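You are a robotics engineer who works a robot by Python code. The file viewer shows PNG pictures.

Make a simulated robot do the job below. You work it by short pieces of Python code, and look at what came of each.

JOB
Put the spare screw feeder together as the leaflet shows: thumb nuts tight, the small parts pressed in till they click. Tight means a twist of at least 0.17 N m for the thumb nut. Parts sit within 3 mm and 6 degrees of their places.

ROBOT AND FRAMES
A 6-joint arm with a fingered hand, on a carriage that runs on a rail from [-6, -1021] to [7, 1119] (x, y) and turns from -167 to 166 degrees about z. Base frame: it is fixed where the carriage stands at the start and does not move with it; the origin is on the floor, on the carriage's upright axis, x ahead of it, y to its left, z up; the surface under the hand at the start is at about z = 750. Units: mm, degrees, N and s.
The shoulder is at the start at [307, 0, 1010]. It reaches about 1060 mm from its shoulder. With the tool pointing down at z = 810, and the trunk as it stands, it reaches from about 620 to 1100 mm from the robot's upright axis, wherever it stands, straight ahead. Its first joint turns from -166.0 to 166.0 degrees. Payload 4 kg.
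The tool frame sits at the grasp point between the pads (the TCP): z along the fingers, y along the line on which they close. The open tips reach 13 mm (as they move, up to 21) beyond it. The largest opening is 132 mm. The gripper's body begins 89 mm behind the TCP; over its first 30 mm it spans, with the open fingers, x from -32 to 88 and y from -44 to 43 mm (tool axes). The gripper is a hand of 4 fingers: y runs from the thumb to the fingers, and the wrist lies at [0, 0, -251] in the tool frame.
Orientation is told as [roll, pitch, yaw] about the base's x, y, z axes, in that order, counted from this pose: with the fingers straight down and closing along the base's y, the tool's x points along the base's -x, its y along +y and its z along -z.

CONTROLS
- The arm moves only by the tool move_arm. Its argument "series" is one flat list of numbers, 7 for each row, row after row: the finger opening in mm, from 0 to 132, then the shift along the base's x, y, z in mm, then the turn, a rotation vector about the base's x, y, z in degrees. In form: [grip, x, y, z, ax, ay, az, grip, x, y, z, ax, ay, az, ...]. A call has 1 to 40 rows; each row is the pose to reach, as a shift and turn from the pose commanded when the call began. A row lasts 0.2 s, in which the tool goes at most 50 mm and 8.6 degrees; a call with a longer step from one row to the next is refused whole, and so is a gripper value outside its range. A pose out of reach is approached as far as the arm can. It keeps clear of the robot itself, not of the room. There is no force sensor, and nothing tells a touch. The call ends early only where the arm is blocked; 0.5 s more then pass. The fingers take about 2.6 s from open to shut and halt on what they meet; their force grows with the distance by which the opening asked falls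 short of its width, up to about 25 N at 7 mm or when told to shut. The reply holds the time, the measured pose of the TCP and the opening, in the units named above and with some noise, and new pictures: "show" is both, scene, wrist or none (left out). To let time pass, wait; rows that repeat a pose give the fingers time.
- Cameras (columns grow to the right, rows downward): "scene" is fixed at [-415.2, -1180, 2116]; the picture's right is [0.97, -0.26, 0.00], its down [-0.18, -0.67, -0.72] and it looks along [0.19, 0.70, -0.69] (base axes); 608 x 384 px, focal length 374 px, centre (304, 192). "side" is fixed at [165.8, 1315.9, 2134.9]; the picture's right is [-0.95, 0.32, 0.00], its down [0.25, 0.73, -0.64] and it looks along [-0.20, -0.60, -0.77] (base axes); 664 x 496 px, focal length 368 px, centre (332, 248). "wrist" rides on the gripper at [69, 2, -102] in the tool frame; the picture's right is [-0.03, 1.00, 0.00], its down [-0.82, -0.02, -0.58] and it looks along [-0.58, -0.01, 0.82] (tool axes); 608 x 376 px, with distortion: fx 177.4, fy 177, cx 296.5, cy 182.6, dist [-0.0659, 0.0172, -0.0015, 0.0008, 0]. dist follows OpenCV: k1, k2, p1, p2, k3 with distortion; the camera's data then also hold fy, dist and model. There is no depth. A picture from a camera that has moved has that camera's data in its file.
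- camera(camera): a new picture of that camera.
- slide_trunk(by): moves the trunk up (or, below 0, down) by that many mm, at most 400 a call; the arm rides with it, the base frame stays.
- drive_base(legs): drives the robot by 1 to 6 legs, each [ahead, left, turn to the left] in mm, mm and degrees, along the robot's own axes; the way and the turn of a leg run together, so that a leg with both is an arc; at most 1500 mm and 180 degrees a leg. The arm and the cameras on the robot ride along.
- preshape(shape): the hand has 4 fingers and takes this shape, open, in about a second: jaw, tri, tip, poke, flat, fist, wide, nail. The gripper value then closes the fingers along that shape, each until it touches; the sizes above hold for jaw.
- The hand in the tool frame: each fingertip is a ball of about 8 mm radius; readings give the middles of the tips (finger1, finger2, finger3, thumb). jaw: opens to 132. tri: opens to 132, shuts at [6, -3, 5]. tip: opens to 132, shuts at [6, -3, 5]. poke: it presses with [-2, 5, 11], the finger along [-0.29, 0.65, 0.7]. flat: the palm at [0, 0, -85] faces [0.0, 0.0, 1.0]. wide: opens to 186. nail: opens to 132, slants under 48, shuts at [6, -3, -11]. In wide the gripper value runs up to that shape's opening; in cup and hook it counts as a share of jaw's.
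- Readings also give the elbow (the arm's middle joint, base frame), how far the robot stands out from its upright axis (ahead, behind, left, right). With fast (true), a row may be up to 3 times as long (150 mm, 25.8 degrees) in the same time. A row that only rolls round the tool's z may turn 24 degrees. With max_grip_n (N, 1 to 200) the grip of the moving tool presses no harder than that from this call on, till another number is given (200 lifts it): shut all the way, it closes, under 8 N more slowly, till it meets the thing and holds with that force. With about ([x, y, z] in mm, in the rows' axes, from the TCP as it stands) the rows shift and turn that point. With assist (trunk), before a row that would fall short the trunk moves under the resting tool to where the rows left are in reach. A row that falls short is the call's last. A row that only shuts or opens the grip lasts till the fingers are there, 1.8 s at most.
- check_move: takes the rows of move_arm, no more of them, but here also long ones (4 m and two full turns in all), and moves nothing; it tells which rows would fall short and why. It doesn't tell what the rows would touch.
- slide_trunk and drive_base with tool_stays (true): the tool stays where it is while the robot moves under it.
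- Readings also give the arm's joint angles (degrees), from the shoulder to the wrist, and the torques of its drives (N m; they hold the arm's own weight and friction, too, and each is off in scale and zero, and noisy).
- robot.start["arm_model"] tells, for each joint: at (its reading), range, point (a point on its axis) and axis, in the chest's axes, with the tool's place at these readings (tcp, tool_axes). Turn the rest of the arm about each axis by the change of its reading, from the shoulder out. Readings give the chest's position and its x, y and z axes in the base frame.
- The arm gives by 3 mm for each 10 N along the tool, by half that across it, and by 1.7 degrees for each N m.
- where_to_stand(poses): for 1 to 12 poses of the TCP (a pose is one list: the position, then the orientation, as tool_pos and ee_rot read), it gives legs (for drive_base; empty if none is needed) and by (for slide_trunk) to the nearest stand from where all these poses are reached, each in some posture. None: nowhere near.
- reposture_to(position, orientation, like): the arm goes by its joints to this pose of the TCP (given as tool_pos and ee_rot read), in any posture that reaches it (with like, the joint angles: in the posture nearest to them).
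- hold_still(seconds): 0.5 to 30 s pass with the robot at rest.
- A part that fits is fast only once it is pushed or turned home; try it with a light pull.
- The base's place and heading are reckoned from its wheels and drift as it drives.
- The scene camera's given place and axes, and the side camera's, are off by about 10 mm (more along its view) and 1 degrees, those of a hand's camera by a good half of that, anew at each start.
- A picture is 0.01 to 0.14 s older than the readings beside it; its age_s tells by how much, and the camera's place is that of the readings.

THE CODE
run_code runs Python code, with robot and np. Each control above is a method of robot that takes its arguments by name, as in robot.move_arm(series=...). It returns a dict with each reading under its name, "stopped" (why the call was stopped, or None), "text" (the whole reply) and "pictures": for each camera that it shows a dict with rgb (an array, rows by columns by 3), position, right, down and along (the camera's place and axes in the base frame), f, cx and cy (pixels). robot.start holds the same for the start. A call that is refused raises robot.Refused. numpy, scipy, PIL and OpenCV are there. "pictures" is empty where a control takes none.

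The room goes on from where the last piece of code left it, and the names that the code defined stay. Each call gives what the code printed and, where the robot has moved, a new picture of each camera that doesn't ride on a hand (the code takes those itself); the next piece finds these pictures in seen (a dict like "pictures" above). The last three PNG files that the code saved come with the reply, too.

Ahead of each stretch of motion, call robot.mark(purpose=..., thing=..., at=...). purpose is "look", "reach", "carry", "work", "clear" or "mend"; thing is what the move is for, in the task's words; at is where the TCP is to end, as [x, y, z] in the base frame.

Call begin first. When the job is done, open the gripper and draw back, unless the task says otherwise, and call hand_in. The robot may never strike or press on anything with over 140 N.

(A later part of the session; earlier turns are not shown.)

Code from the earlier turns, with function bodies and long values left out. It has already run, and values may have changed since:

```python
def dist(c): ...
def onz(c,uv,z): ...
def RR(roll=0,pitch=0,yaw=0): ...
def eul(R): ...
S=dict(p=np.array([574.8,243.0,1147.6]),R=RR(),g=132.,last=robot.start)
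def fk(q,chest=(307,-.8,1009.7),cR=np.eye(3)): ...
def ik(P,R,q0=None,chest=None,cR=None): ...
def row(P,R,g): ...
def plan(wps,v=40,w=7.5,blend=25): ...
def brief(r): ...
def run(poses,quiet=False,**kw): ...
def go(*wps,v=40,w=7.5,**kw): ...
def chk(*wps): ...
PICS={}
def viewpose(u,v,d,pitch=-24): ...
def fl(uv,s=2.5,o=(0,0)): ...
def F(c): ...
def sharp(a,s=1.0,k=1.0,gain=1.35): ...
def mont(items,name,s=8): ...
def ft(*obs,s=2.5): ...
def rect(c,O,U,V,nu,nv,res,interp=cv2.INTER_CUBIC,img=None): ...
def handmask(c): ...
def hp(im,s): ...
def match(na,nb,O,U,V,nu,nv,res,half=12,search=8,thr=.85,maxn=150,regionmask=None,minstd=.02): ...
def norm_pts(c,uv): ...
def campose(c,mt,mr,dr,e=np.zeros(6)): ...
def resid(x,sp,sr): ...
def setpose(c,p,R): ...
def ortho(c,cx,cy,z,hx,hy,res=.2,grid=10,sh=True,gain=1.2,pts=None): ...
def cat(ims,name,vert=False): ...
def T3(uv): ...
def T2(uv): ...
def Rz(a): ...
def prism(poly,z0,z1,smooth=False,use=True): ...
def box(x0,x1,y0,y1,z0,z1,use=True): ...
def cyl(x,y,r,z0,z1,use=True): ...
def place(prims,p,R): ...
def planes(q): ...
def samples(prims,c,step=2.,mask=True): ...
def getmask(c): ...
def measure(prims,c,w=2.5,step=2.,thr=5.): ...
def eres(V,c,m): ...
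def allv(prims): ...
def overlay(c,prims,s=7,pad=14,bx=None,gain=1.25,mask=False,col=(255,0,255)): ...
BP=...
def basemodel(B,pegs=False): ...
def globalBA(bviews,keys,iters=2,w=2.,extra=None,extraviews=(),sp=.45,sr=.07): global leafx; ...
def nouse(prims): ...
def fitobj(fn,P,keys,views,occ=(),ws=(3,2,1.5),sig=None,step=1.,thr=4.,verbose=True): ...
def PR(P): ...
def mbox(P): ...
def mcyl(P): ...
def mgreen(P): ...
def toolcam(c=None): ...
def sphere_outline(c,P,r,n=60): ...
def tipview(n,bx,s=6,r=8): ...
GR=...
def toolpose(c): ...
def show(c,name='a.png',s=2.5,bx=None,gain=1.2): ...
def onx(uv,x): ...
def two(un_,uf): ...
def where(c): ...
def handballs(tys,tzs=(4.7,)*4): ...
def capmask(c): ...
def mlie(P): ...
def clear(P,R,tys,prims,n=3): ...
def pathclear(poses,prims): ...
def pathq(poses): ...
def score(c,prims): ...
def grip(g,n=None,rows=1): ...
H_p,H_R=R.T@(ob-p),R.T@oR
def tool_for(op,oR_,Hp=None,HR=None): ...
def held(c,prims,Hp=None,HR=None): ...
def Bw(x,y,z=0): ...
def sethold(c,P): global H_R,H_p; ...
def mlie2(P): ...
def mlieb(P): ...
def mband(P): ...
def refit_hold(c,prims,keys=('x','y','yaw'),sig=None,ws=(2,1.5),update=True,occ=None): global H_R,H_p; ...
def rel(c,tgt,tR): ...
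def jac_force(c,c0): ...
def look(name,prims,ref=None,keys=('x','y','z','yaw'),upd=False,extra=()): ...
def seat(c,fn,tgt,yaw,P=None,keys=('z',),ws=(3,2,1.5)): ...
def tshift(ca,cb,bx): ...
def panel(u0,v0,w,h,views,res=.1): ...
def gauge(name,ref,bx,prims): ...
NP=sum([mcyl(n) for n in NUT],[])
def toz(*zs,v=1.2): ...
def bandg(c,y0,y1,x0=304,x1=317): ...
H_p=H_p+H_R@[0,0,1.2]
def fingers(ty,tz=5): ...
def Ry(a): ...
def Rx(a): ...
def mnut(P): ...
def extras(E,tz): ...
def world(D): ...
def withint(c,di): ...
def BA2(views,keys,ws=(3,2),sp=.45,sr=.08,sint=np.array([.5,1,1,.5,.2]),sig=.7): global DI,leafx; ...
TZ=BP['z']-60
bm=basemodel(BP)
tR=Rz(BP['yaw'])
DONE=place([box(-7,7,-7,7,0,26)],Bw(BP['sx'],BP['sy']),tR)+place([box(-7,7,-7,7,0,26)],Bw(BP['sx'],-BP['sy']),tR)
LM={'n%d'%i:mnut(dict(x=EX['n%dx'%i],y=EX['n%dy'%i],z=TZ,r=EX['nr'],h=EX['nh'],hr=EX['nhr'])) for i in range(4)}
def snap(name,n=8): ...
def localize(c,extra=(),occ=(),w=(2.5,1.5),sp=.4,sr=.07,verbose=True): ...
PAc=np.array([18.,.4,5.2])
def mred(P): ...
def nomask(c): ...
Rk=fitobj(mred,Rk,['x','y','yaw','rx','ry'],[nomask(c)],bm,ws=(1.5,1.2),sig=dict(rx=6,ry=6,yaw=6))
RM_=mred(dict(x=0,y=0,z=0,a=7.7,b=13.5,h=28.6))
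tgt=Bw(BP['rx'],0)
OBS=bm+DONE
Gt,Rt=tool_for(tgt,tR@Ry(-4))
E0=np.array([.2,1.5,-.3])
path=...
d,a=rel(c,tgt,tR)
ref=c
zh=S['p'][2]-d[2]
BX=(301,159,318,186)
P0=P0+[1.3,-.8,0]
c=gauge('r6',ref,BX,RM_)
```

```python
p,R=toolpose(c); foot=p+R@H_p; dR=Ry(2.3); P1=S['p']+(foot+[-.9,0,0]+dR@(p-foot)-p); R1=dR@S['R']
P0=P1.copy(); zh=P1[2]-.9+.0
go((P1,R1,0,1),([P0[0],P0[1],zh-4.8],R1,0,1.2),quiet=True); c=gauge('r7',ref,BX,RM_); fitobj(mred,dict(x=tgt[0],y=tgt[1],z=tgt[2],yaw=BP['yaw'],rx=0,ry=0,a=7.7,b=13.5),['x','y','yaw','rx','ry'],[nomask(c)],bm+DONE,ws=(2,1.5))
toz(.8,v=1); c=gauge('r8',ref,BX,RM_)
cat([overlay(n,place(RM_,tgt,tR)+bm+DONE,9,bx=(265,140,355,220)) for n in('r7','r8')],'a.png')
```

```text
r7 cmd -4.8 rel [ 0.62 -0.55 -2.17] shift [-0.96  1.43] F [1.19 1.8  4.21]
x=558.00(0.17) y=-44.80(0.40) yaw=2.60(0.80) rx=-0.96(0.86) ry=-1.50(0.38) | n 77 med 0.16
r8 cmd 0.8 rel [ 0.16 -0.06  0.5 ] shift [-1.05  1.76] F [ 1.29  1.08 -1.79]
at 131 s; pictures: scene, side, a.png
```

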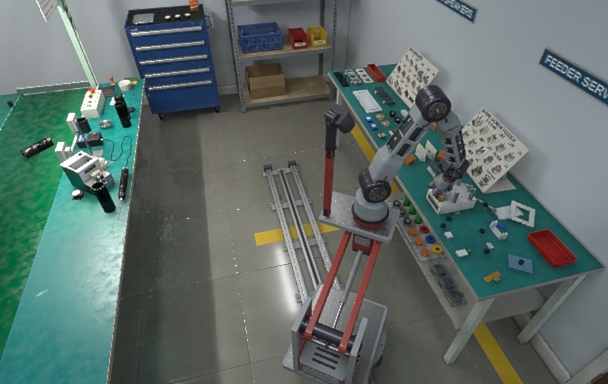

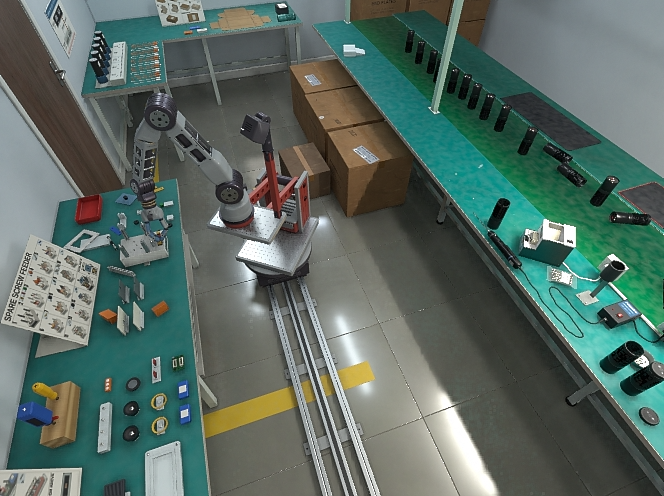

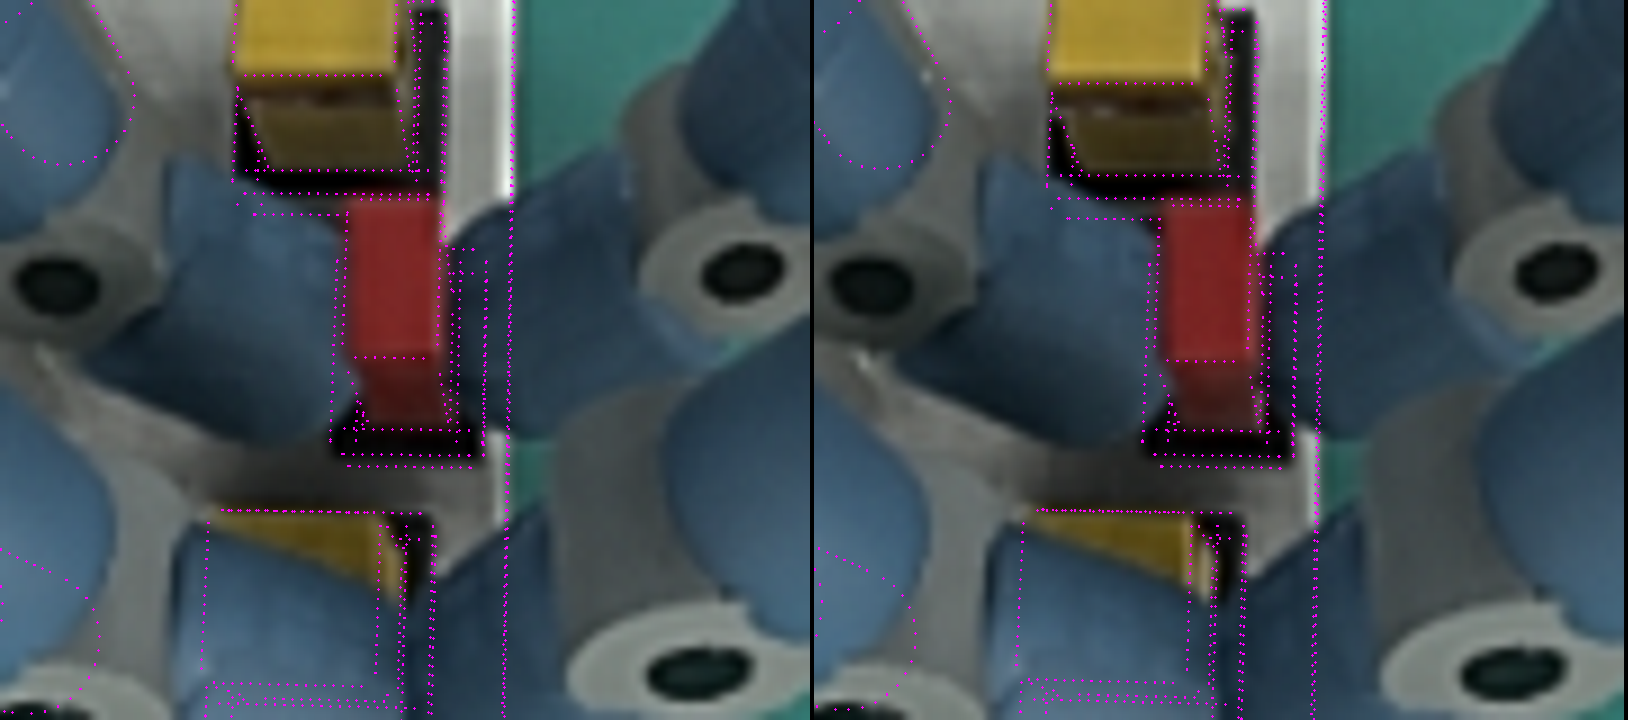

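```python
toz(12,v=2.5); c=gauge('r9',ref,BX,RM_); refit_hold(nomask(c),RM_,keys=('x','y','yaw','rx','ry'),sig=dict(rx=3,ry=4,yaw=4)); d,a=rel(c,tgt,tR); ref=c
P0=P0-[d[0]-.5,d[1],0]
toz(8,v=1.5); toz(1.5,v=1.2); c=gauge('r10',ref,BX,RM_)
```

```text
r9 cmd 12.0 rel [ 0.49 -0.24 12.9 ] shift [-0.35  0.17] F [ 0.4   0.38 -0.39]
x=-0.13(0.13) y=0.04(0.27) yaw=2.02(0.88) rx=0.22(0.73) ry=0.60(0.33) | n 90 med 0.12
part rel target [ 0.36 -0.19 12.89] rot [ 0.43 -1.7   1.9 ]
r10 cmd 1.5 rel [ 0.42 -0.22  1.68] shift [-0.08 -0.13] F [ 0.28  0.86 -1.63]
at 134 s; pictures: scene, side
```

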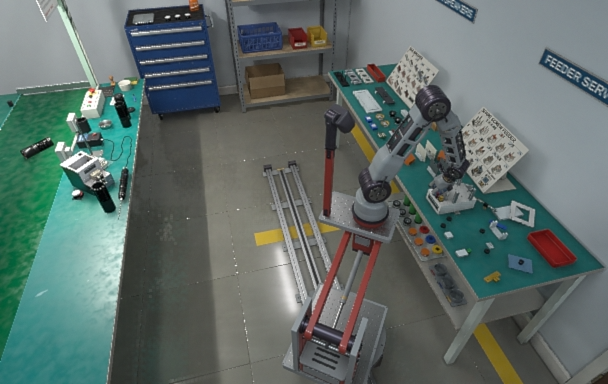

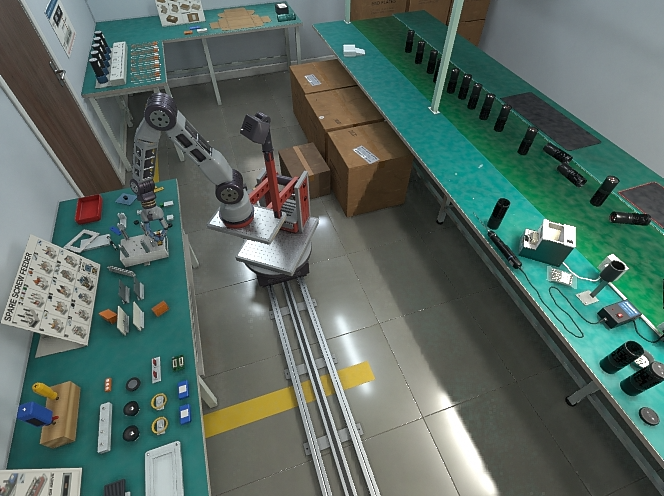

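```python
toz(-8.5,v=1.4); c=gauge('r11',ref,BX,RM_); print(c['tq'],c['tips'])
toz(-1.6,v=1.2); c=gauge('r12',ref,BX,RM_); print(c['tq'],PICS['r10']['tq'],ref['tq'])
cat([overlay(n,place(RM_,tgt,tR)+bm+DONE,9,bx=(265,140,355,220)) for n in('r11','r12')],'a.png')
```

```text
r11 cmd -8.5 rel [ 0.38 -0.52 -3.25] shift [-0.87  0.6 ] F [ 1.43  1.19 10.3 ]
[0.47, -9.73, 0.36, -1.48, -0.45, -0.41, -0.04] [[18.1, 4.9, 4.1], [-18.6, 9.1, 5.2], [-17.4, -9.0, 4.9], [18.3, -5.2, 4.2]]
r12 cmd -1.6 rel [ 0.22 -0.45 -1.75] shift [-0.82  0.29] F [ 1.41 -0.36 -2.25]
[0.67, -13.67, 0.34, -4.01, 0.28, 0.92, -0.09] [0.81, -13.8, 0.48, -4.69, 0.18, 0.44, -0.07] [0.78, -12.88, 0.44, -4.89, 0.17, 0.53, -0.05]
at 138 s; pictures: scene, side, a.png
```

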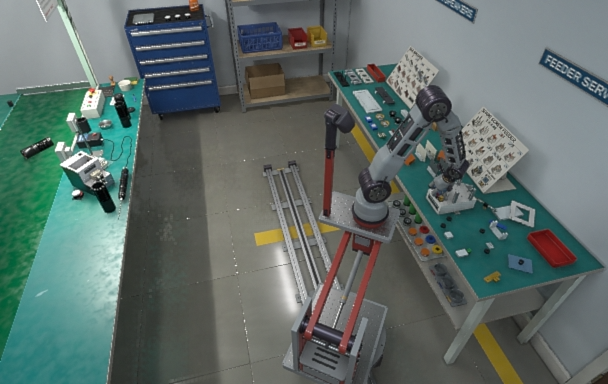

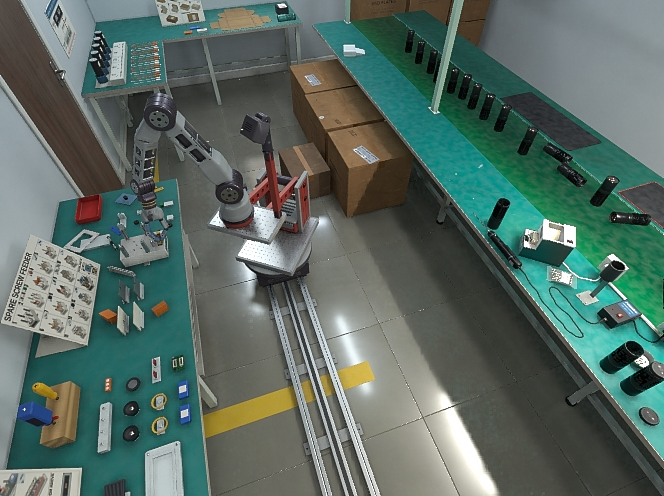

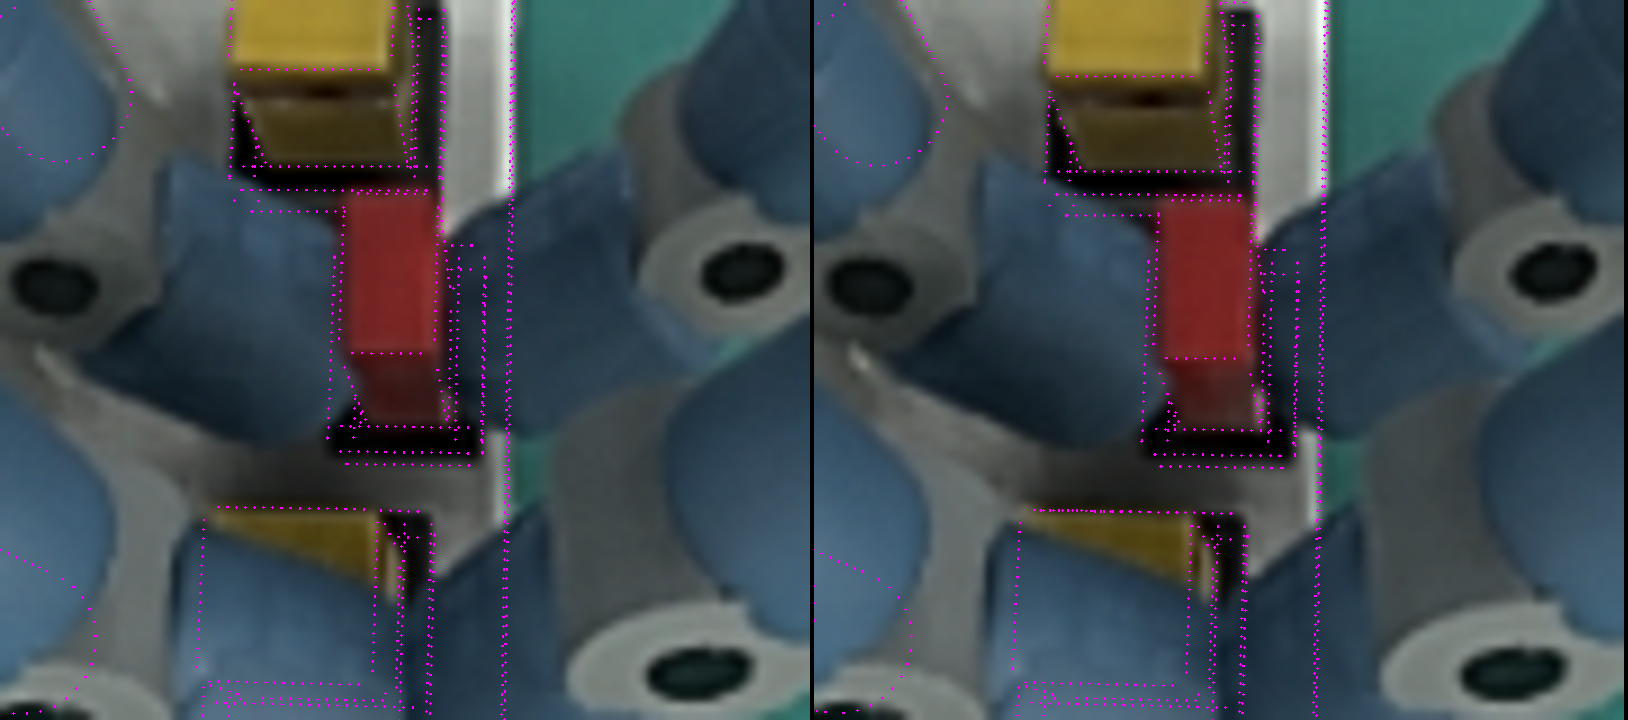

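```python
robot.mark(purpose='clear',thing='red stopper',at=(S['p']+[0,0,30]).tolist())
toz(-3,v=1.4); grip(13)
go((S['p']+[0,0,10],None,13,2.5),(S['p']+[0,0,26],None,13,6),quiet=True)
c=snap('r13'); localize(c); Rf=fitobj(mred,dict(x=tgt[0],y=tgt[1],z=tgt[2],yaw=BP['yaw'],rx=0,ry=0,a=7.7,b=13.5),['x','y','yaw','rx','ry'],[nomask(c)],bm+DONE,ws=(2,1.5)); print(tgt)
DONE+=place(RM_,tgt,tR)
GR=fitobj(mgreen,dict(GR,x=561.5,y=-352,z=TZ,h=17,r=10.5,r2=8.5,h2=2.5),['x','y','r','r2','h','h2'],['b3','y2a','r1','r2'],bm,ws=(3,2,1.5))
cat([overlay(c,bm+DONE,7,bx=(255,130,365,240)),cat([overlay(n,mgreen(GR),8) for n in('y2a','r2')],None,True)],'a.png')
# pegs
def mpeg(P): return place([cyl(0,0,P['r'],0,P['h'])],Bw(P['x'],P['y']),tR)
PEG={}
for nm,(x,y) in dict(g=(86,0),LF=(3.5,27.5),LR=(36,27.5),RF=(3.5,-27.5),RR=(36,-27.5),railR=(25,0),railF=(-54,0)).items():
    print(nm,end=' '); PEG[nm]=fitobj(mpeg,dict(x=x,y=y,r=2,h=7),['x','y','r','h'],['b1','b2','b3','a1','y1a','y1j','y2c','y1d'],bm,ws=(2.5,1.5),thr=3)
pp=sum([mpeg(v) for v in PEG.values()],[])
cat([overlay('b2',pp,6),overlay('y1j',pp,8)],'b.png')
```

```text
t 139.2 pos [555.1, -28.4, 842.5] rot [4.5, 24.2, -85.6] grip 13.1 | cmd [555.18 -28.84 842.66] [  4.4   24.13 -85.67] | q [61.2, 18.7, 0.0, 137.6, 47.4, 34.3, -54.4] stopped: None
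tips [[17.8, 12.8, 3.7], [-18.3, 15.6, 4.8], [-17.9, -15.4, 5.5], [17.5, -13.7, 4.8]]
loc e [ 0.33  0.24  0.05  0.01 -0.    0.01] n 848 med 0.22
x=557.01(0.14) y=-42.77(1.06) yaw=-1.29(1.00) rx=3.51(2.41) ry=1.01(0.40) | n 66 med 0.18
[557.44 -43.98 809.87]
x=560.11(0.05) y=-355.57(0.21) r=11.14(0.06) r2=8.77(0.12) h=14.49(0.24) h2=2.87(0.21) | n 366 med 0.28
g x=86.41(0.11) y=0.04(0.09) r=2.91(0.06) h=8.97(0.18) | n 198 med 0.15
LF x=4.19(0.08) y=27.02(0.08) r=2.37(0.06) h=6.17(0.16) | n 154 med 0.11
LR x=36.41(0.07) y=26.93(0.06) r=2.42(0.04) h=6.28(0.09) | n 264 med 0.15
RF x=4.23(0.08) y=-27.00(0.08) r=2.50(0.06) h=5.95(0.17) | n 189 med 0.13
RR x=36.29(0.08) y=-27.06(0.08) r=2.49(0.06) h=6.09(0.15) | n 239 med 0.14
railR x=25.22(0.07) y=-0.01(0.07) r=2.47(0.05) h=6.08(0.15) | n 228 med 0.14
railF x=-54.88(0.10) y=-0.12(0.09) r=2.59(0.08) h=5.85(0.23) | n 130 med 0.19
at 141 s; pictures: scene, side, a.png, b.png
```

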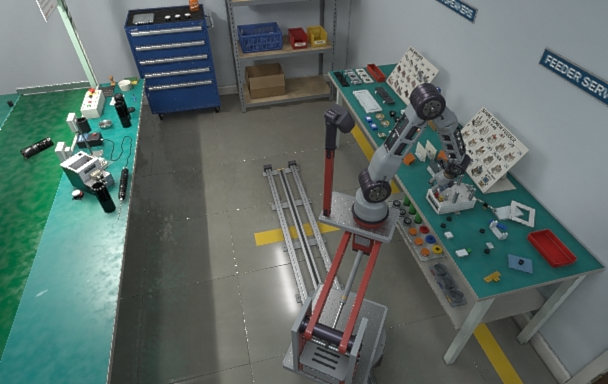

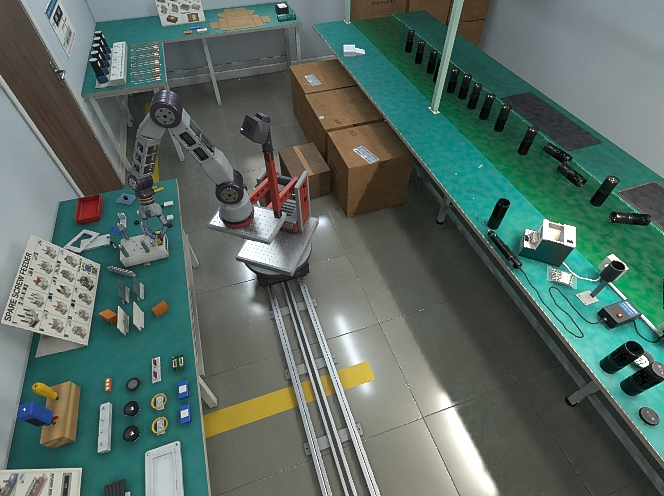

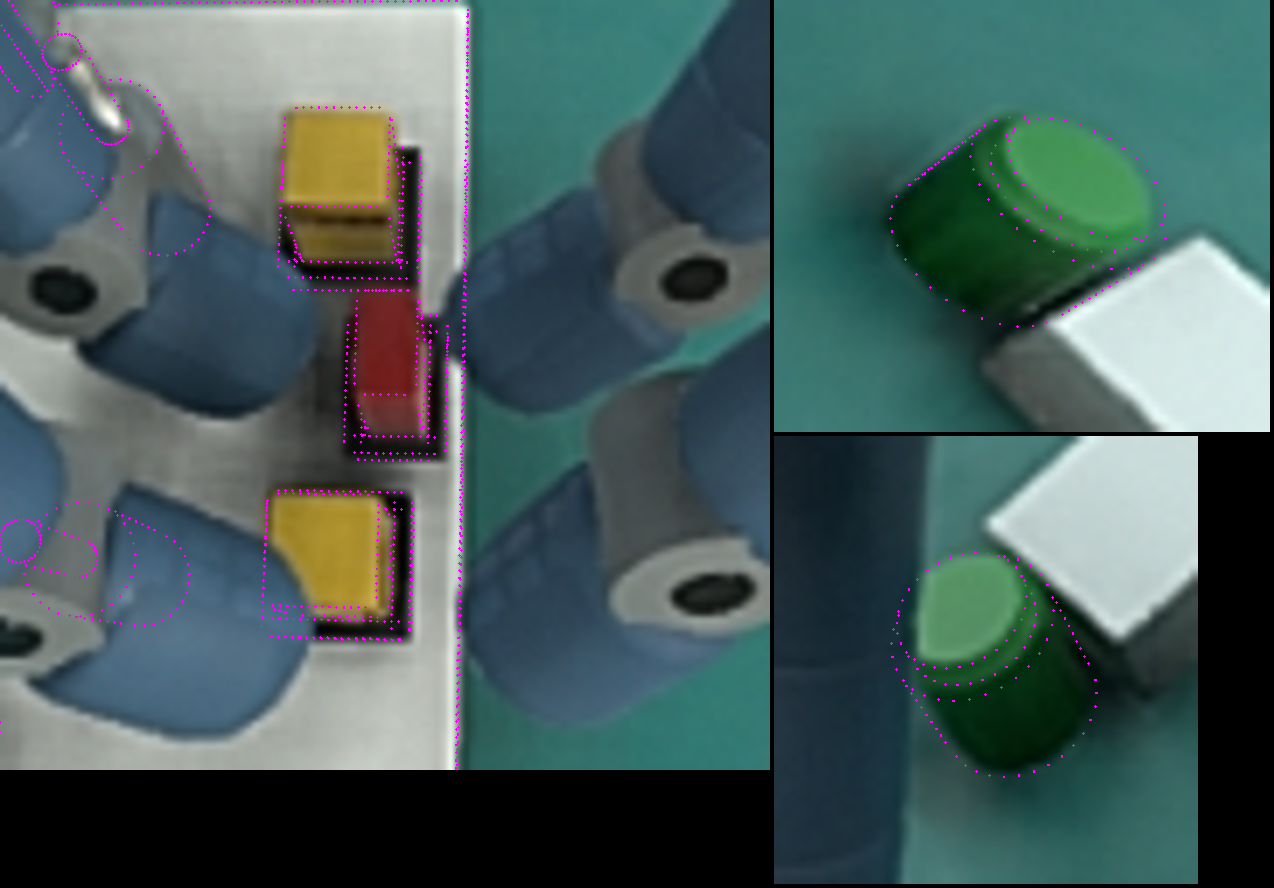

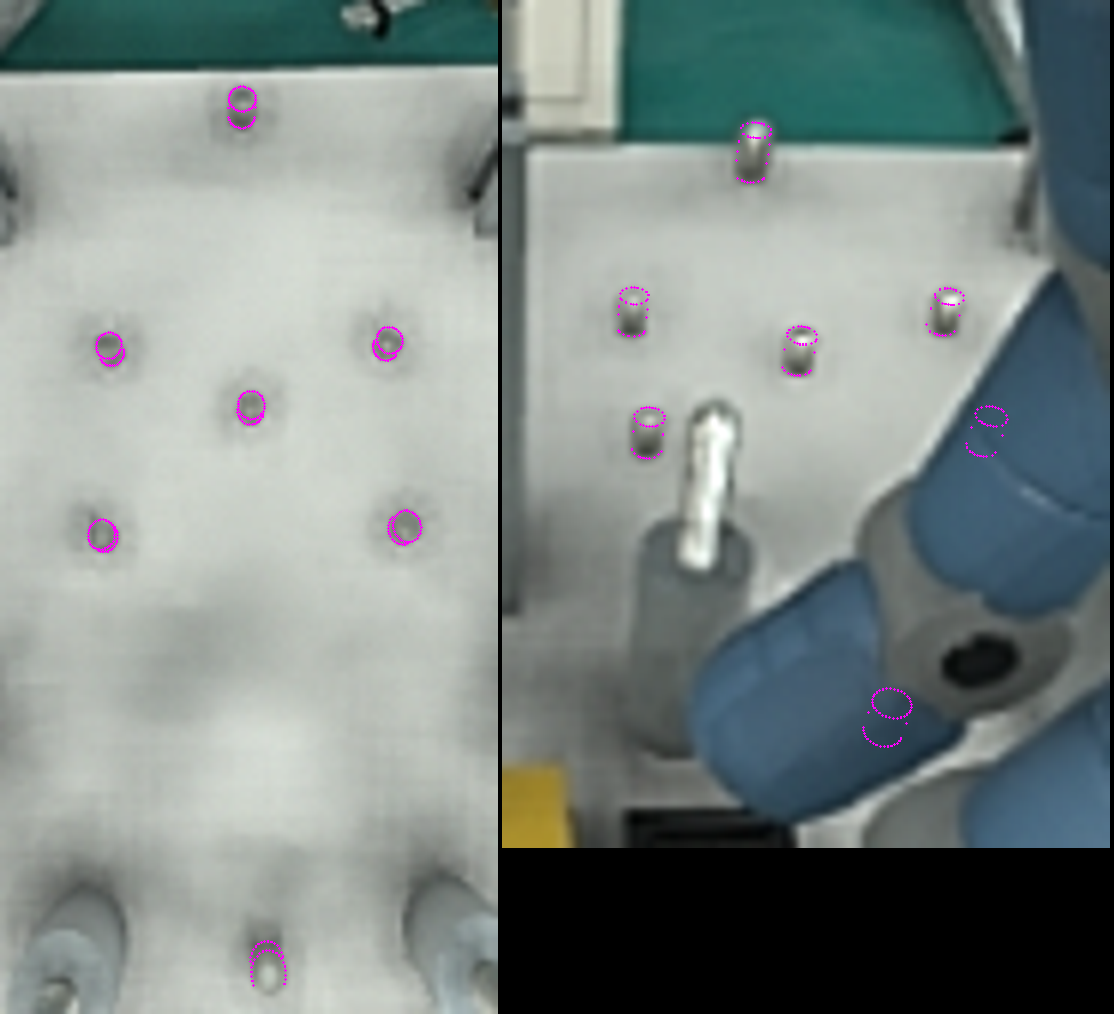

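```python
def PW(n): return Bw(PEG[n]['x'],0 if abs(PEG[n]['y'])<1 else np.sign(PEG[n]['y'])*27)
LM['pegs']=sum([mpeg(dict(v,y=0 if abs(v['y'])<1 else np.sign(v['y'])*27)) for v in PEG.values()],[])
tgt=PW('g'); W2=[box(505,549,-372,-338,TZ,TZ+12)]
for yaw in(0,-15,15,-90,-60,-120):
    R=RR(0,0,yaw); G=tgt+[0,0,11]-R@PAc; print(yaw,clear(G,R,[17,5,5,17],bm,2),clear(G,R,24,bm,2))
R1=RR(0,0,0); G=np.array([GR['x'],GR['y'],TZ+11])-R1@PAc; print(clear(G,R1,27,W2+sum(LM.values(),[])))
path=plan([(S['p']+[-3,-8,25],None,13,14),([560,-180,885],RR(0,10,-45),30),(G+[0,25,60],R1,38),(G+[0,0,36],R1,38,15),(G+[0,0,20],R1,38,6)])
print(pathclear(path,bm+DONE+W2))
robot.mark(purpose='reach',thing='green cap',at=G.tolist())
run(path)
c=snap('g1'); localize(c); p,R=where(c)
GR=fitobj(mgreen,dict(GR,r=10.5),['x','y','r','r2','h','h2'],[c,'y2a','r2'],bm+W2,ws=(2,1.5)); Gq=fitobj(mgreen,GR,['x','y'],[c],bm+W2,ws=(2,1.5))
cat([overlay(c,mgreen(Gq),10,pad=20),show(c,None,1.5)],'a.png')
```

```text
0 [(3.1, 12, [18.0, 44.0, -48.0]), (3.3, 17, [18.0, -44.0, -48.0])] [(2.5, 12, [18.0, 47.0, -50.0]), (2.9, 17, [18.0, -47.0, -50.0])]
-15 [(-5.4, 17, [18.0, -44.0, -48.0]), (-0.7, 15, [18.0, -44.0, -48.0])] [(-8.5, 17, [18.0, -47.0, -50.0]), (-4.0, 15, [18.0, -47.0, -50.0])]
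15 [(-4.7, 12, [18.0, 44.0, -48.0]), (0.1, 10, [18.0, 44.0, -48.0])] [(-7.9, 12, [18.0, 47.0, -50.0]), (-3.1, 10, [18.0, 47.0, -50.0])]
-90 [(1.8, 18, [-18.0, -30.0, -26.0]), (2.9, 17, [-18.0, -20.0, -7.0])] [(3.4, 18, [-18.0, -30.0, -2.0]), (3.5, 0, [-18.0, -24.0, 5.0])]
-60 [(-12.3, 17, [-18.0, -38.0, -43.0]), (-8.8, 15, [-18.0, -38.0, -51.0])] [(-12.2, 15, [-18.0, -46.0, -44.0]), (-10.3, 17, [-18.0, -38.0, -11.0])]
-120 [(3.5, 0, [-18.0, 5.0, 5.0]), (3.9, 17, [-18.0, 14.0, -2.0])] [(3.5, 0, [-18.0, 24.0, 5.0]), (9.0, 17, [-18.0, 24.0, 5.0])]
[(6.3, 0, [18.0, 27.0, 5.0]), (26.6, 7, [-18.0, -27.0, 5.0]), (36.2, 8, [-18.0, -27.0, 5.0])]
(9.2, 9, [-18.0, 38.0, -24.0])
t 145.1 pos [578.4, -356.1, 784.9] rot [0.0, 0.2, 0.1] grip 37.2 | cmd [ 578.11 -355.97  786.07] [0. 0. 0.] | q [87.7, 32.7, 0.0, 118.1, -0.3, 29.3, -125.1] stopped: None
loc e [ 0.05 -0.11 -0.4  -0.09 -0.04 -0.05] n 618 med 0.2
tool [ 577.96 -356.59  784.59] [-0.11  0.13  0.04] err [-0.15 -0.62 -1.48] [-0.11  0.13  0.04]
x=560.19(0.06) y=-355.80(0.14) r=11.07(0.06) r2=9.15(0.10) h=14.93(0.26) h2=2.42(0.30) | n 247 med 0.25
x=560.00(0.16) y=-355.51(0.17) | n 71 med 0.23
at 145 s; pictures: scene, side, a.png
```

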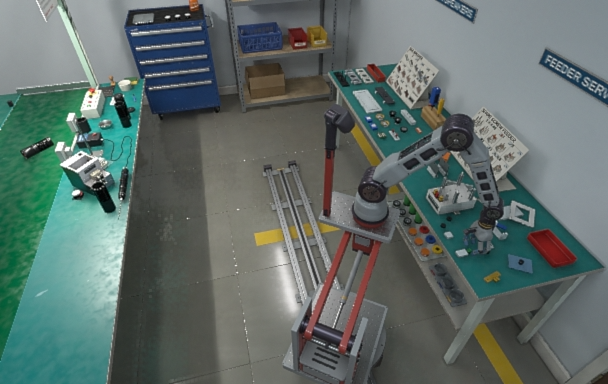

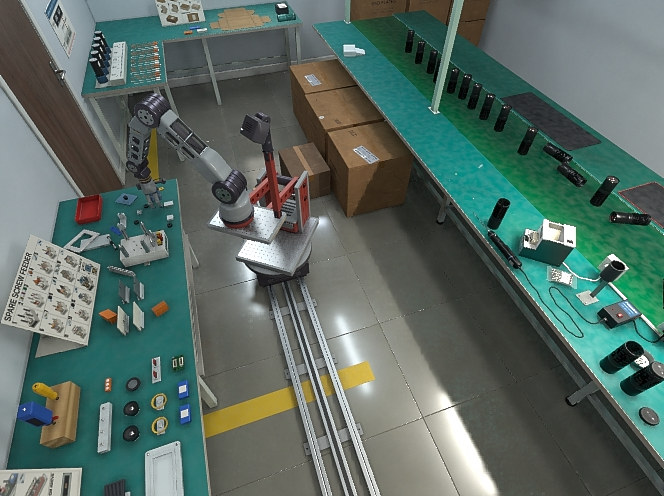

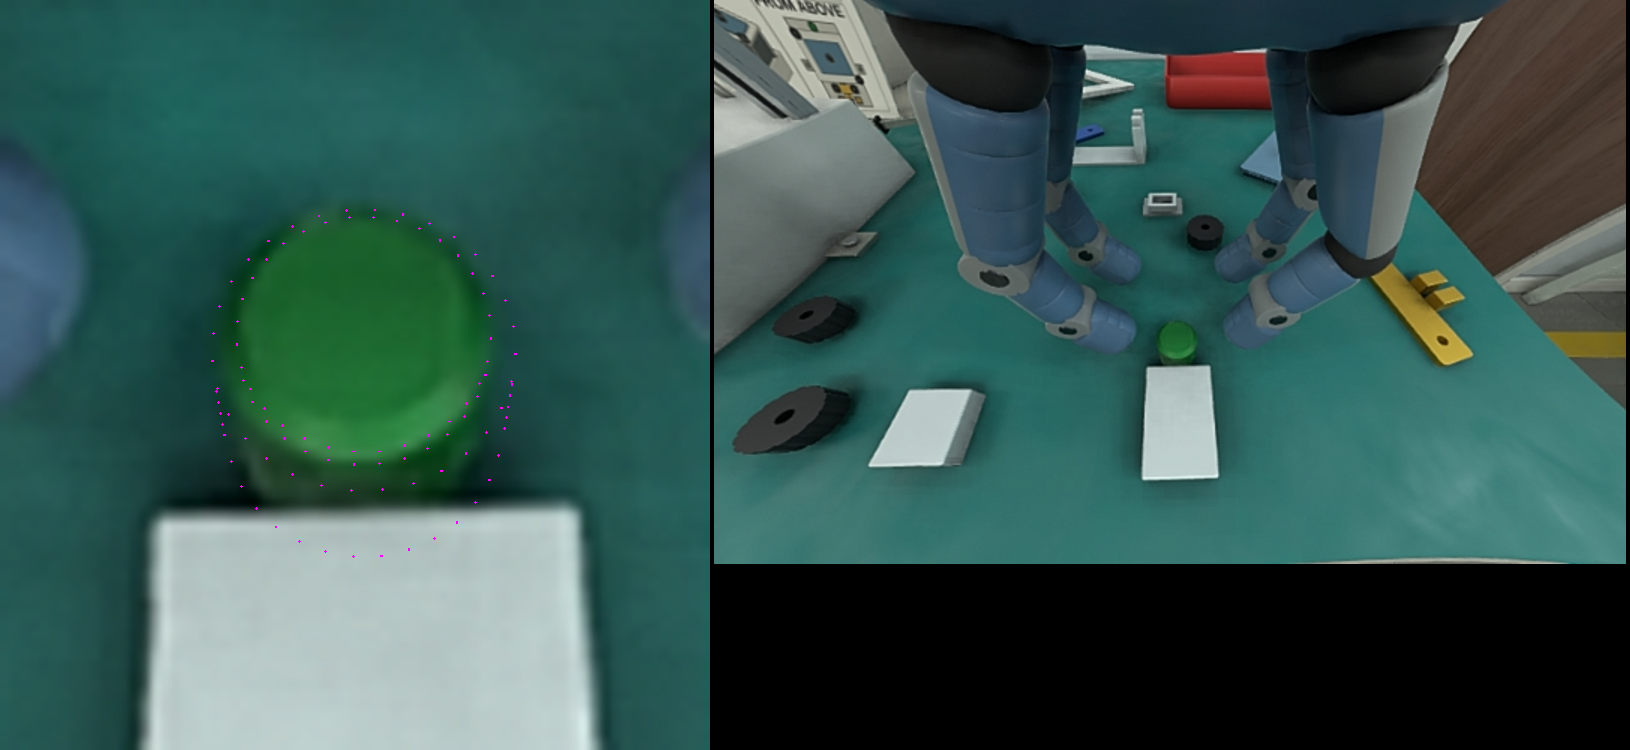

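```python
a_=onz(c,fl((1180-714,420),1.5),TZ+11); 
W2P=fitobj(mbox,dict(x=a_[0],y=a_[1],z=TZ,yaw=0,a=48,b=29,h=11),['x','y','yaw','a','b','h'],[c,'y2a','r1','r2','b3'],bm,ws=(5,3,1.5)); W2=mbox(W2P); LM['w2']=W2
def mgreen(P): 
    a=cyl(0,0,P['r'],0,P['h']); b=cyl(0,0,P['r'],P['h'],P['h']+P['h2']); b['v'][32:,:2]*=P['r2']/P['r']; return place([a,b],*PR(P))
q=onz(c,fl((1177-714,338),1.5),TZ+18)
GR=fitobj(mgreen,dict(x=q[0],y=q[1],z=TZ,r=10,r2=8,h=16,h2=2),['x','y','r','r2','h','h2'],[c,'y2a','r1','b3'],bm+W2,ws=(1.5,1.2,1.2),thr=2); Gq=fitobj(mgreen,GR,['x','y'],[c],bm+W2,ws=(1.5,1.2),thr=2)
cat([overlay(n,mgreen(Gq)+nouse(W2),10,pad=10,gain=2) for n in(c,'y2a','r1','b3')],'a.png')
```

```text
x=526.37(0.02) y=-355.35(0.02) yaw=-0.33(0.07) a=44.84(0.04) b=29.80(0.04) h=11.35(0.03) | n 1051 med 0.13
x=561.10(0.04) y=-354.90(0.08) r=10.09(0.04) r2=8.07(0.07) h=15.51(0.10) h2=2.15(0.13) | n 449 med 0.08
x=561.00(0.07) y=-354.87(0.09) | n 112 med 0.05
at 145 s; pictures: a.png
```

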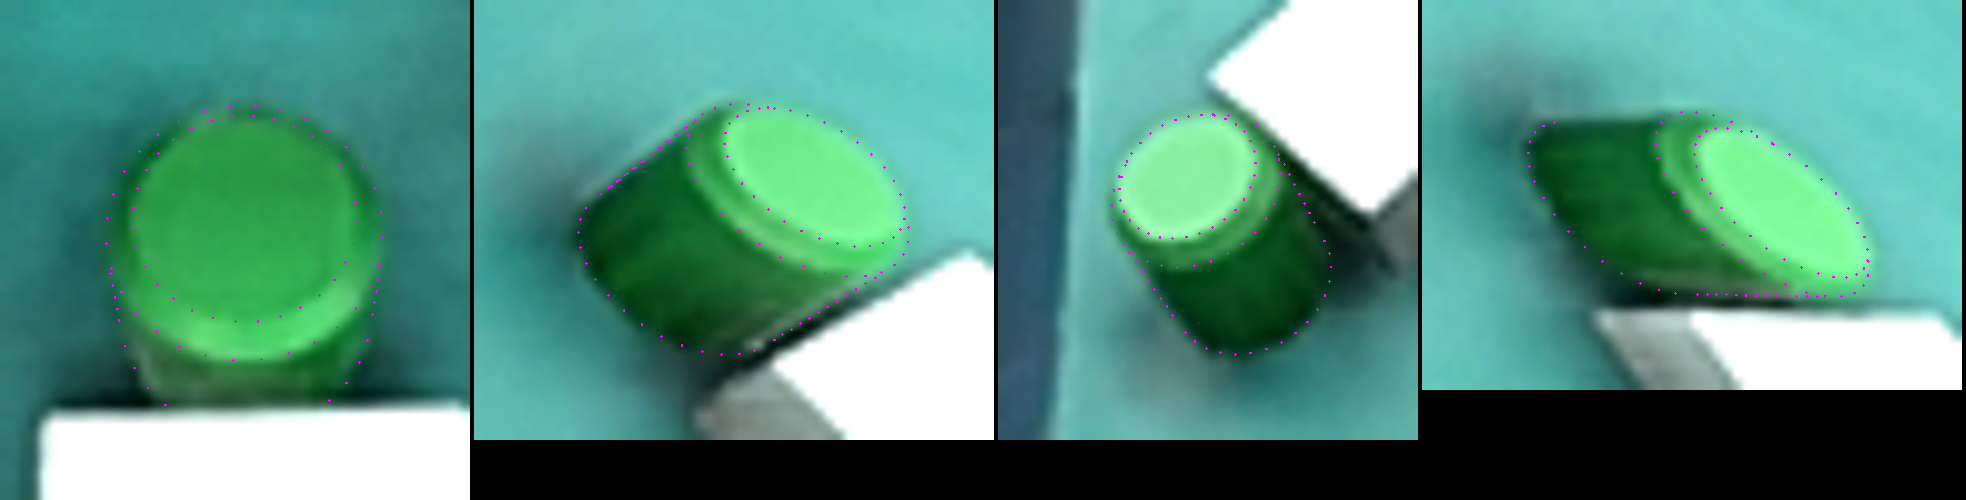

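```python
err=p-S['p']; G=np.array([Gq['x'],Gq['y'],TZ+10.6])-R@PAc-err-[0,0,.4]
go((G,None,38,3.5),quiet=True); c=snap('g2'); localize(c); p,R=where(c); Gq2=fitobj(mgreen,Gq,['x','y'],[c],bm+W2,ws=(1.5,1.2),thr=2); dd=p+R@PAc-PR(Gq2)[0]; print('pinch rel',dd)
if abs(dd[0])>.8: go((S['p']-[dd[0],dd[1],0],None,38,1),quiet=True)
grip(0,16)
c=snap('g3'); localize(c); p,R=where(c); Gk=fitobj(mgreen,dict(Gq2,rx=0,ry=0),['x','y','rx','ry'],[nomask(c)],bm+W2,ws=(1.5,1.2),thr=2,sig=dict(rx=1,ry=1)); sethold(c,Gk)
GM=mgreen(dict(GR,x=0,y=0,z=0))
Rt=RR(0,0,BP['yaw']); Gt=tgt-Rt@H_p; E0=np.array([.3,.3,-.7])
path=plan([(S['p']+[0,0,18],None,0,7),(S['p']+[15,10,70],None,0,25),([700,-190,905],Rt,0),([765,-75,905],Rt,0),(Gt+[10,0,50],Rt,0,25),(Gt-E0+[3,0,26],Rt,0,10),(Gt-E0+[0,0,13],Rt,0,4)])
print(pathclear(path,bm+DONE+[box(875,1040,-45,400,750,800)]))
robot.mark(purpose='carry',thing='green cap',at=Gt.tolist())
run(path)
c=snap('g4'); localize(c,occ=held(c,GM)); where(c); refit_hold(nomask(c),GM,keys=('x','y'),ws=(1.5,1.2)); d,a=rel(c,tgt,tR)
cat([overlay('g3',held(PICS['g3'],GM),7,bx=(265,180,355,260),gain=1.8),overlay(c,held(c,GM)+bm+LM['pegs'],3,bx=(160,130,460,376))],'a.png')
```

```text
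loc e [-0.2  -0.89 -0.91 -0.11  0.02 -0.08] n 448 med 0.17
tool [ 579.42 -354.69  765.36] [-0.19  0.11  0.03] err [ 0.26 -0.07 -1.36] [-0.19  0.11  0.03]
x=561.05(0.06) y=-354.94(0.06) | n 115 med 0.06
pinch rel [ 0.36  0.62 10.32]
t 148.0 pos [579.8, -353.1, 766.6] rot [0.0, 0.1, 0.0] grip 12.8 | cmd [ 579.16 -354.62  766.71] [0. 0. 0.] | q [87.4, 34.9, 0.0, 118.3, -0.4, 26.8, -124.7] stopped: None
tips [[17.9, 16.2, 5.2], [-18.2, 8.3, 4.7], [-17.4, -8.4, 4.7], [18.3, -18.5, 5.8]]
loc e [-0.27 -0.92 -1.   -0.11  0.03 -0.04] n 414 med 0.15
tool [ 579.23 -354.65  765.45] [-0.18  0.14  0.02] err [ 0.06 -0.03 -1.26] [-0.18  0.14  0.02]
x=560.17(0.31) y=-354.63(0.29) rx=4.19(0.99) ry=3.20(0.99) | n 119 med 0.1
hold [19.02  0.08 15.62] [-4.37  3.06  0.01]
(5.8, 17, [18.0, -40.0, -44.0])
t 152.6 pos [752.1, -44.9, 839.4] rot [-0.2, 0.2, -0.5] grip 11.9 | cmd [751.2  -45.35 839.2 ] [ 0.    0.   -0.29] | q [49.0, 35.3, 0.0, 100.8, -0.2, 44.2, -86.0] stopped: None
loc e [ 0.84  0.3  -0.6   0.08 -0.08  0.05] n 683 med 0.2
tool [752.28 -44.28 838.66] [-0.13  0.13 -0.44] err [ 1.08  1.06 -0.53] [-0.13  0.13 -0.15]
x=1.16(0.15) y=0.40(0.10) | n 113 med 0.15
part rel target [ 1.91  1.17 13.18] rot [ 4.27  3.16 -0.28]
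at 153 s; pictures: scene, side, a.png
```

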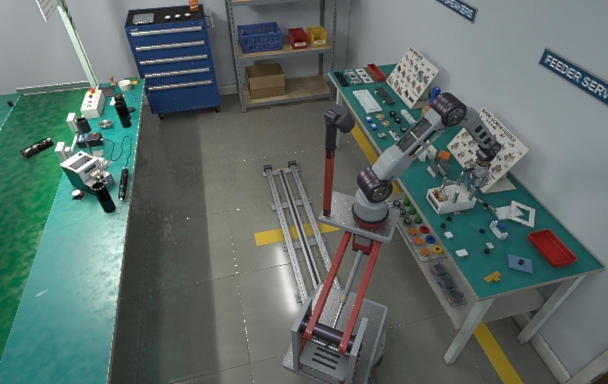

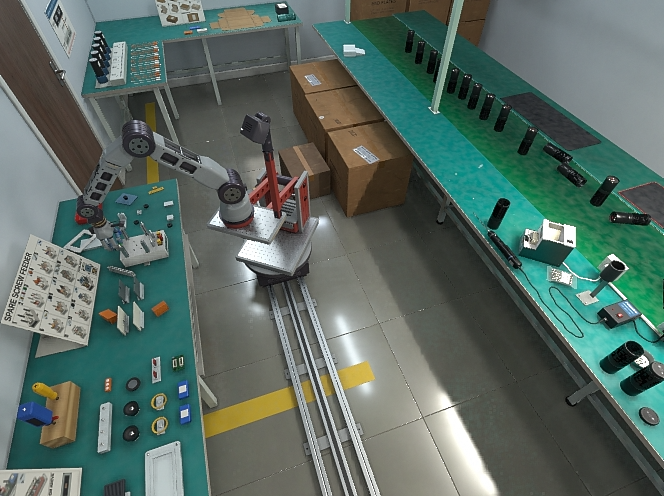

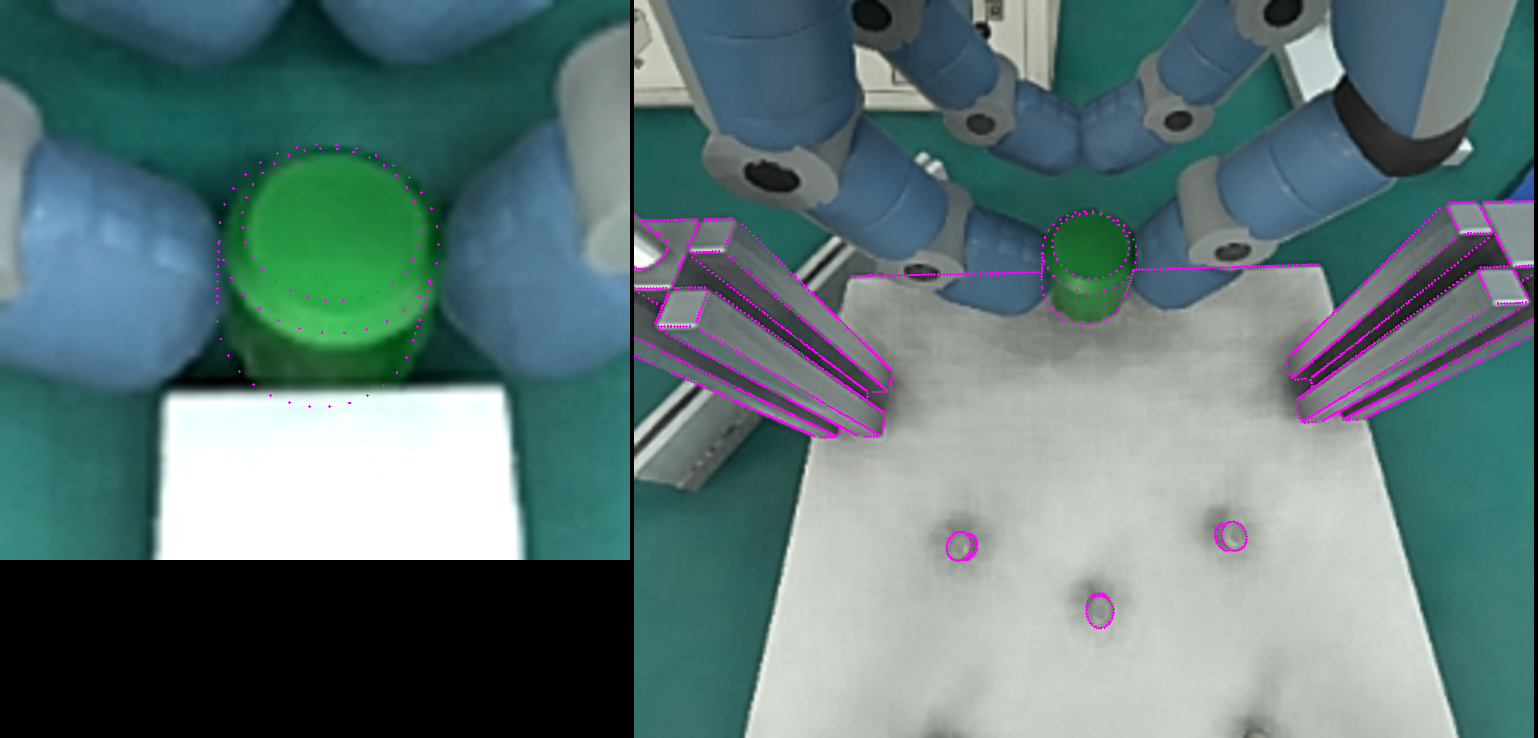

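```python
def score(c,prims,thr=3):
    m=measure(prims,c,1.2,1.5,thr)
    if m is None: return 0
    r=eres(allv(prims),c,m)/m['w']; return (np.sqrt(m['w'])*np.exp(-r*r/.3)).sum()
def coarse(fn,P,c,occ=(),rng=2.5,st=.7,keys=('x','y')):
    g=np.arange(-rng,rng+.01,st); occ=nouse(list(occ))
    best=max((score(c,fn({**P,keys[0]:P[keys[0]]+a,keys[1]:P[keys[1]]+b})+occ),a,b) for a in g for b in g); print('coarse',np.round(best,2))
    return {**P,keys[0]:P[keys[0]]+best[1],keys[1]:P[keys[1]]+best[2]}
c3=nomask(PICS['g3']); Gk=coarse(mgreen,Gq2,c3,W2); Gk=fitobj(mgreen,Gk,['x','y'],[c3],W2,ws=(1.2,1.),thr=2); sethold(c3,Gk)
c=PICS['g4']; refit_hold(nomask(c),GM,keys=('x','y','rx','ry'),ws=(1.2,1.),sig=dict(rx=2,ry=2),update=False); refit_hold(nomask(c),GM,keys=('x','y'),ws=(1.2,1.)); d,a=rel(c,tgt,tR)
cat([overlay('g3',held(PICS['g3'],GM),10,bx=(285,190,340,250),gain=1.8),overlay(c,held(c,GM),10,bx=(285,190,340,250),gain=1.6)],'a.png')
```

```text
coarse [50.8  0.3 -1.1]
x=561.24(0.06) y=-355.93(0.07) | n 115 med 0.08
hold [17.95 -1.23 15.62] [-0.18 -0.14  0.02]
x=0.83(0.15) y=0.89(0.18) rx=1.14(0.82) ry=0.38(0.60) | n 118 med 0.13
x=0.94(0.09) y=0.66(0.08) | n 115 med 0.14
part rel target [ 2.75  0.11 13.21] rot [ 0.06 -0.01 -0.17]
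at 153 s; pictures: a.png
```

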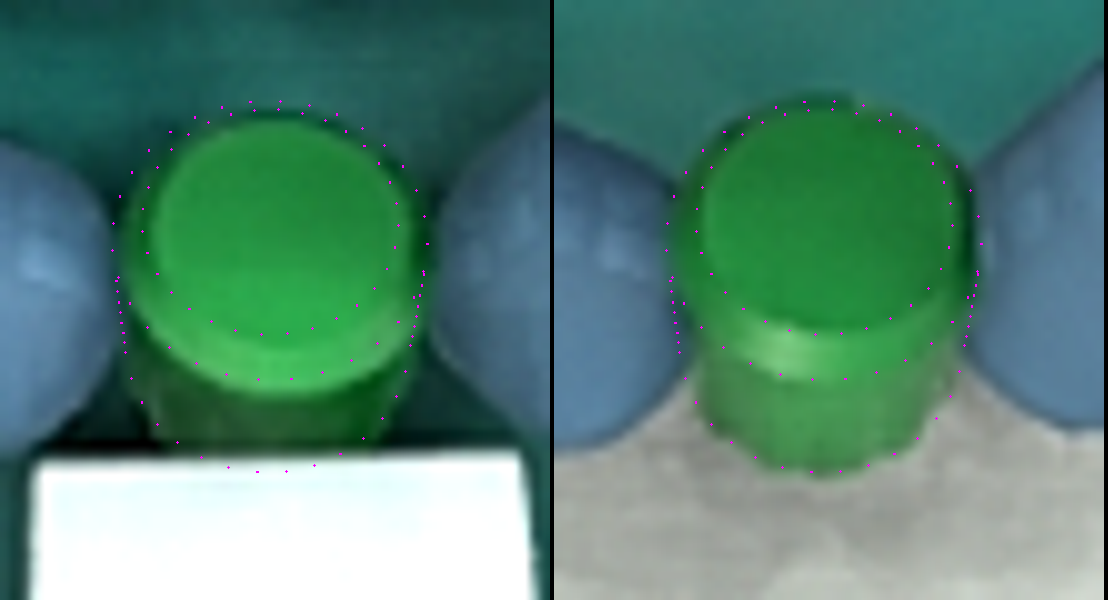

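```python
print(c['tips'],PICS['g3']['tips'])
for keys in(('x','y','z'),('x','y','ry'),('x','y','z','ry','rx')): refit_hold(nomask(c),GM,keys=keys,ws=(1.2,1.),sig=dict(rx=4,ry=4,z=2),update=False)
c5=snap('g4b'); print(tshift(c,c5,(297,198,328,240)))
for n in('g2','g3'):
    fitobj(mgreen,dict(Gk if n=='g3' else Gq2),['x','y','r','r2','h'],[nomask(PICS[n])],W2,ws=(1.2,1.),thr=2)
p,R=toolpose(c); q=p+R@H_p; fitobj(mgreen,dict(GR,x=q[0],y=q[1],z=q[2]),['x','y','r','r2','h'],[nomask(c)],ws=(1.2,1.),thr=2)
```

```text
[[18.1, 13.3, 3.7], [-18.0, 5.2, 4.0], [-17.6, -5.4, 3.5], [18.4, -16.5, 3.1]] [[17.9, 16.2, 5.2], [-18.2, 8.3, 4.7], [-17.4, -8.4, 4.7], [18.3, -18.5, 5.8]]
x=-0.49(0.28) y=0.05(0.08) z=1.18(0.57) | n 118 med 0.12
x=-0.04(0.17) y=0.02(0.08) ry=0.38(0.64) | n 116 med 0.14
x=-0.60(0.28) y=0.37(0.18) z=1.37(0.57) ry=0.01(0.61) rx=1.57(0.81) | n 121 med 0.1
[-0.  0.]
x=561.00(0.32) y=-354.94(0.06) r=10.06(0.10) r2=8.02(0.11) h=15.58(0.59) | n 119 med 0.05
x=560.87(1.14) y=-355.91(0.10) r=10.09(0.24) r2=7.99(0.21) h=16.36(2.15) | n 114 med 0.08
x=735.15(0.20) y=-44.73(0.08) r=10.16(0.09) r2=8.07(0.15) h=15.96(0.43) | n 126 med 0.11
at 153 s; pictures: none, as the robot has not moved
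```

```python
H_p=H_p+H_R@[0,0,1.4]; refit_hold(nomask(c),GM,keys=('x','y'),ws=(1.2,1.)); d,a=rel(c,tgt,tR)
ref=c; P0=S['p']-[d[0],d[1],0]; zh=S['p'][2]-d[2]; BX=(302,202,324,232)
robot.mark(purpose='work',thing='green cap',at=[P0[0],P0[1],zh])
toz(12,10.3,v=1.3); c=gauge('g5',ref,BX,GM); print(clear(*toolpose(c),[15,5,5,15],bm))
```

```text
x=-0.59(0.08) y=0.07(0.08) | n 117 med 0.12
part rel target [ 2.16  0.18 14.61] rot [ 0.06 -0.01 -0.17]
g5 cmd 10.3 rel [-0.02 -0.39 10.35] shift [ 0.16 -0.07] F [-0.09 -0.29  1.11]
[(3.3, 12, [18.0, 43.0, -47.0]), (3.3, 17, [18.0, -43.0, -47.0]), (5.6, 10, [18.0, 43.0, -47.0])]
at 154 s; pictures: scene, side
```

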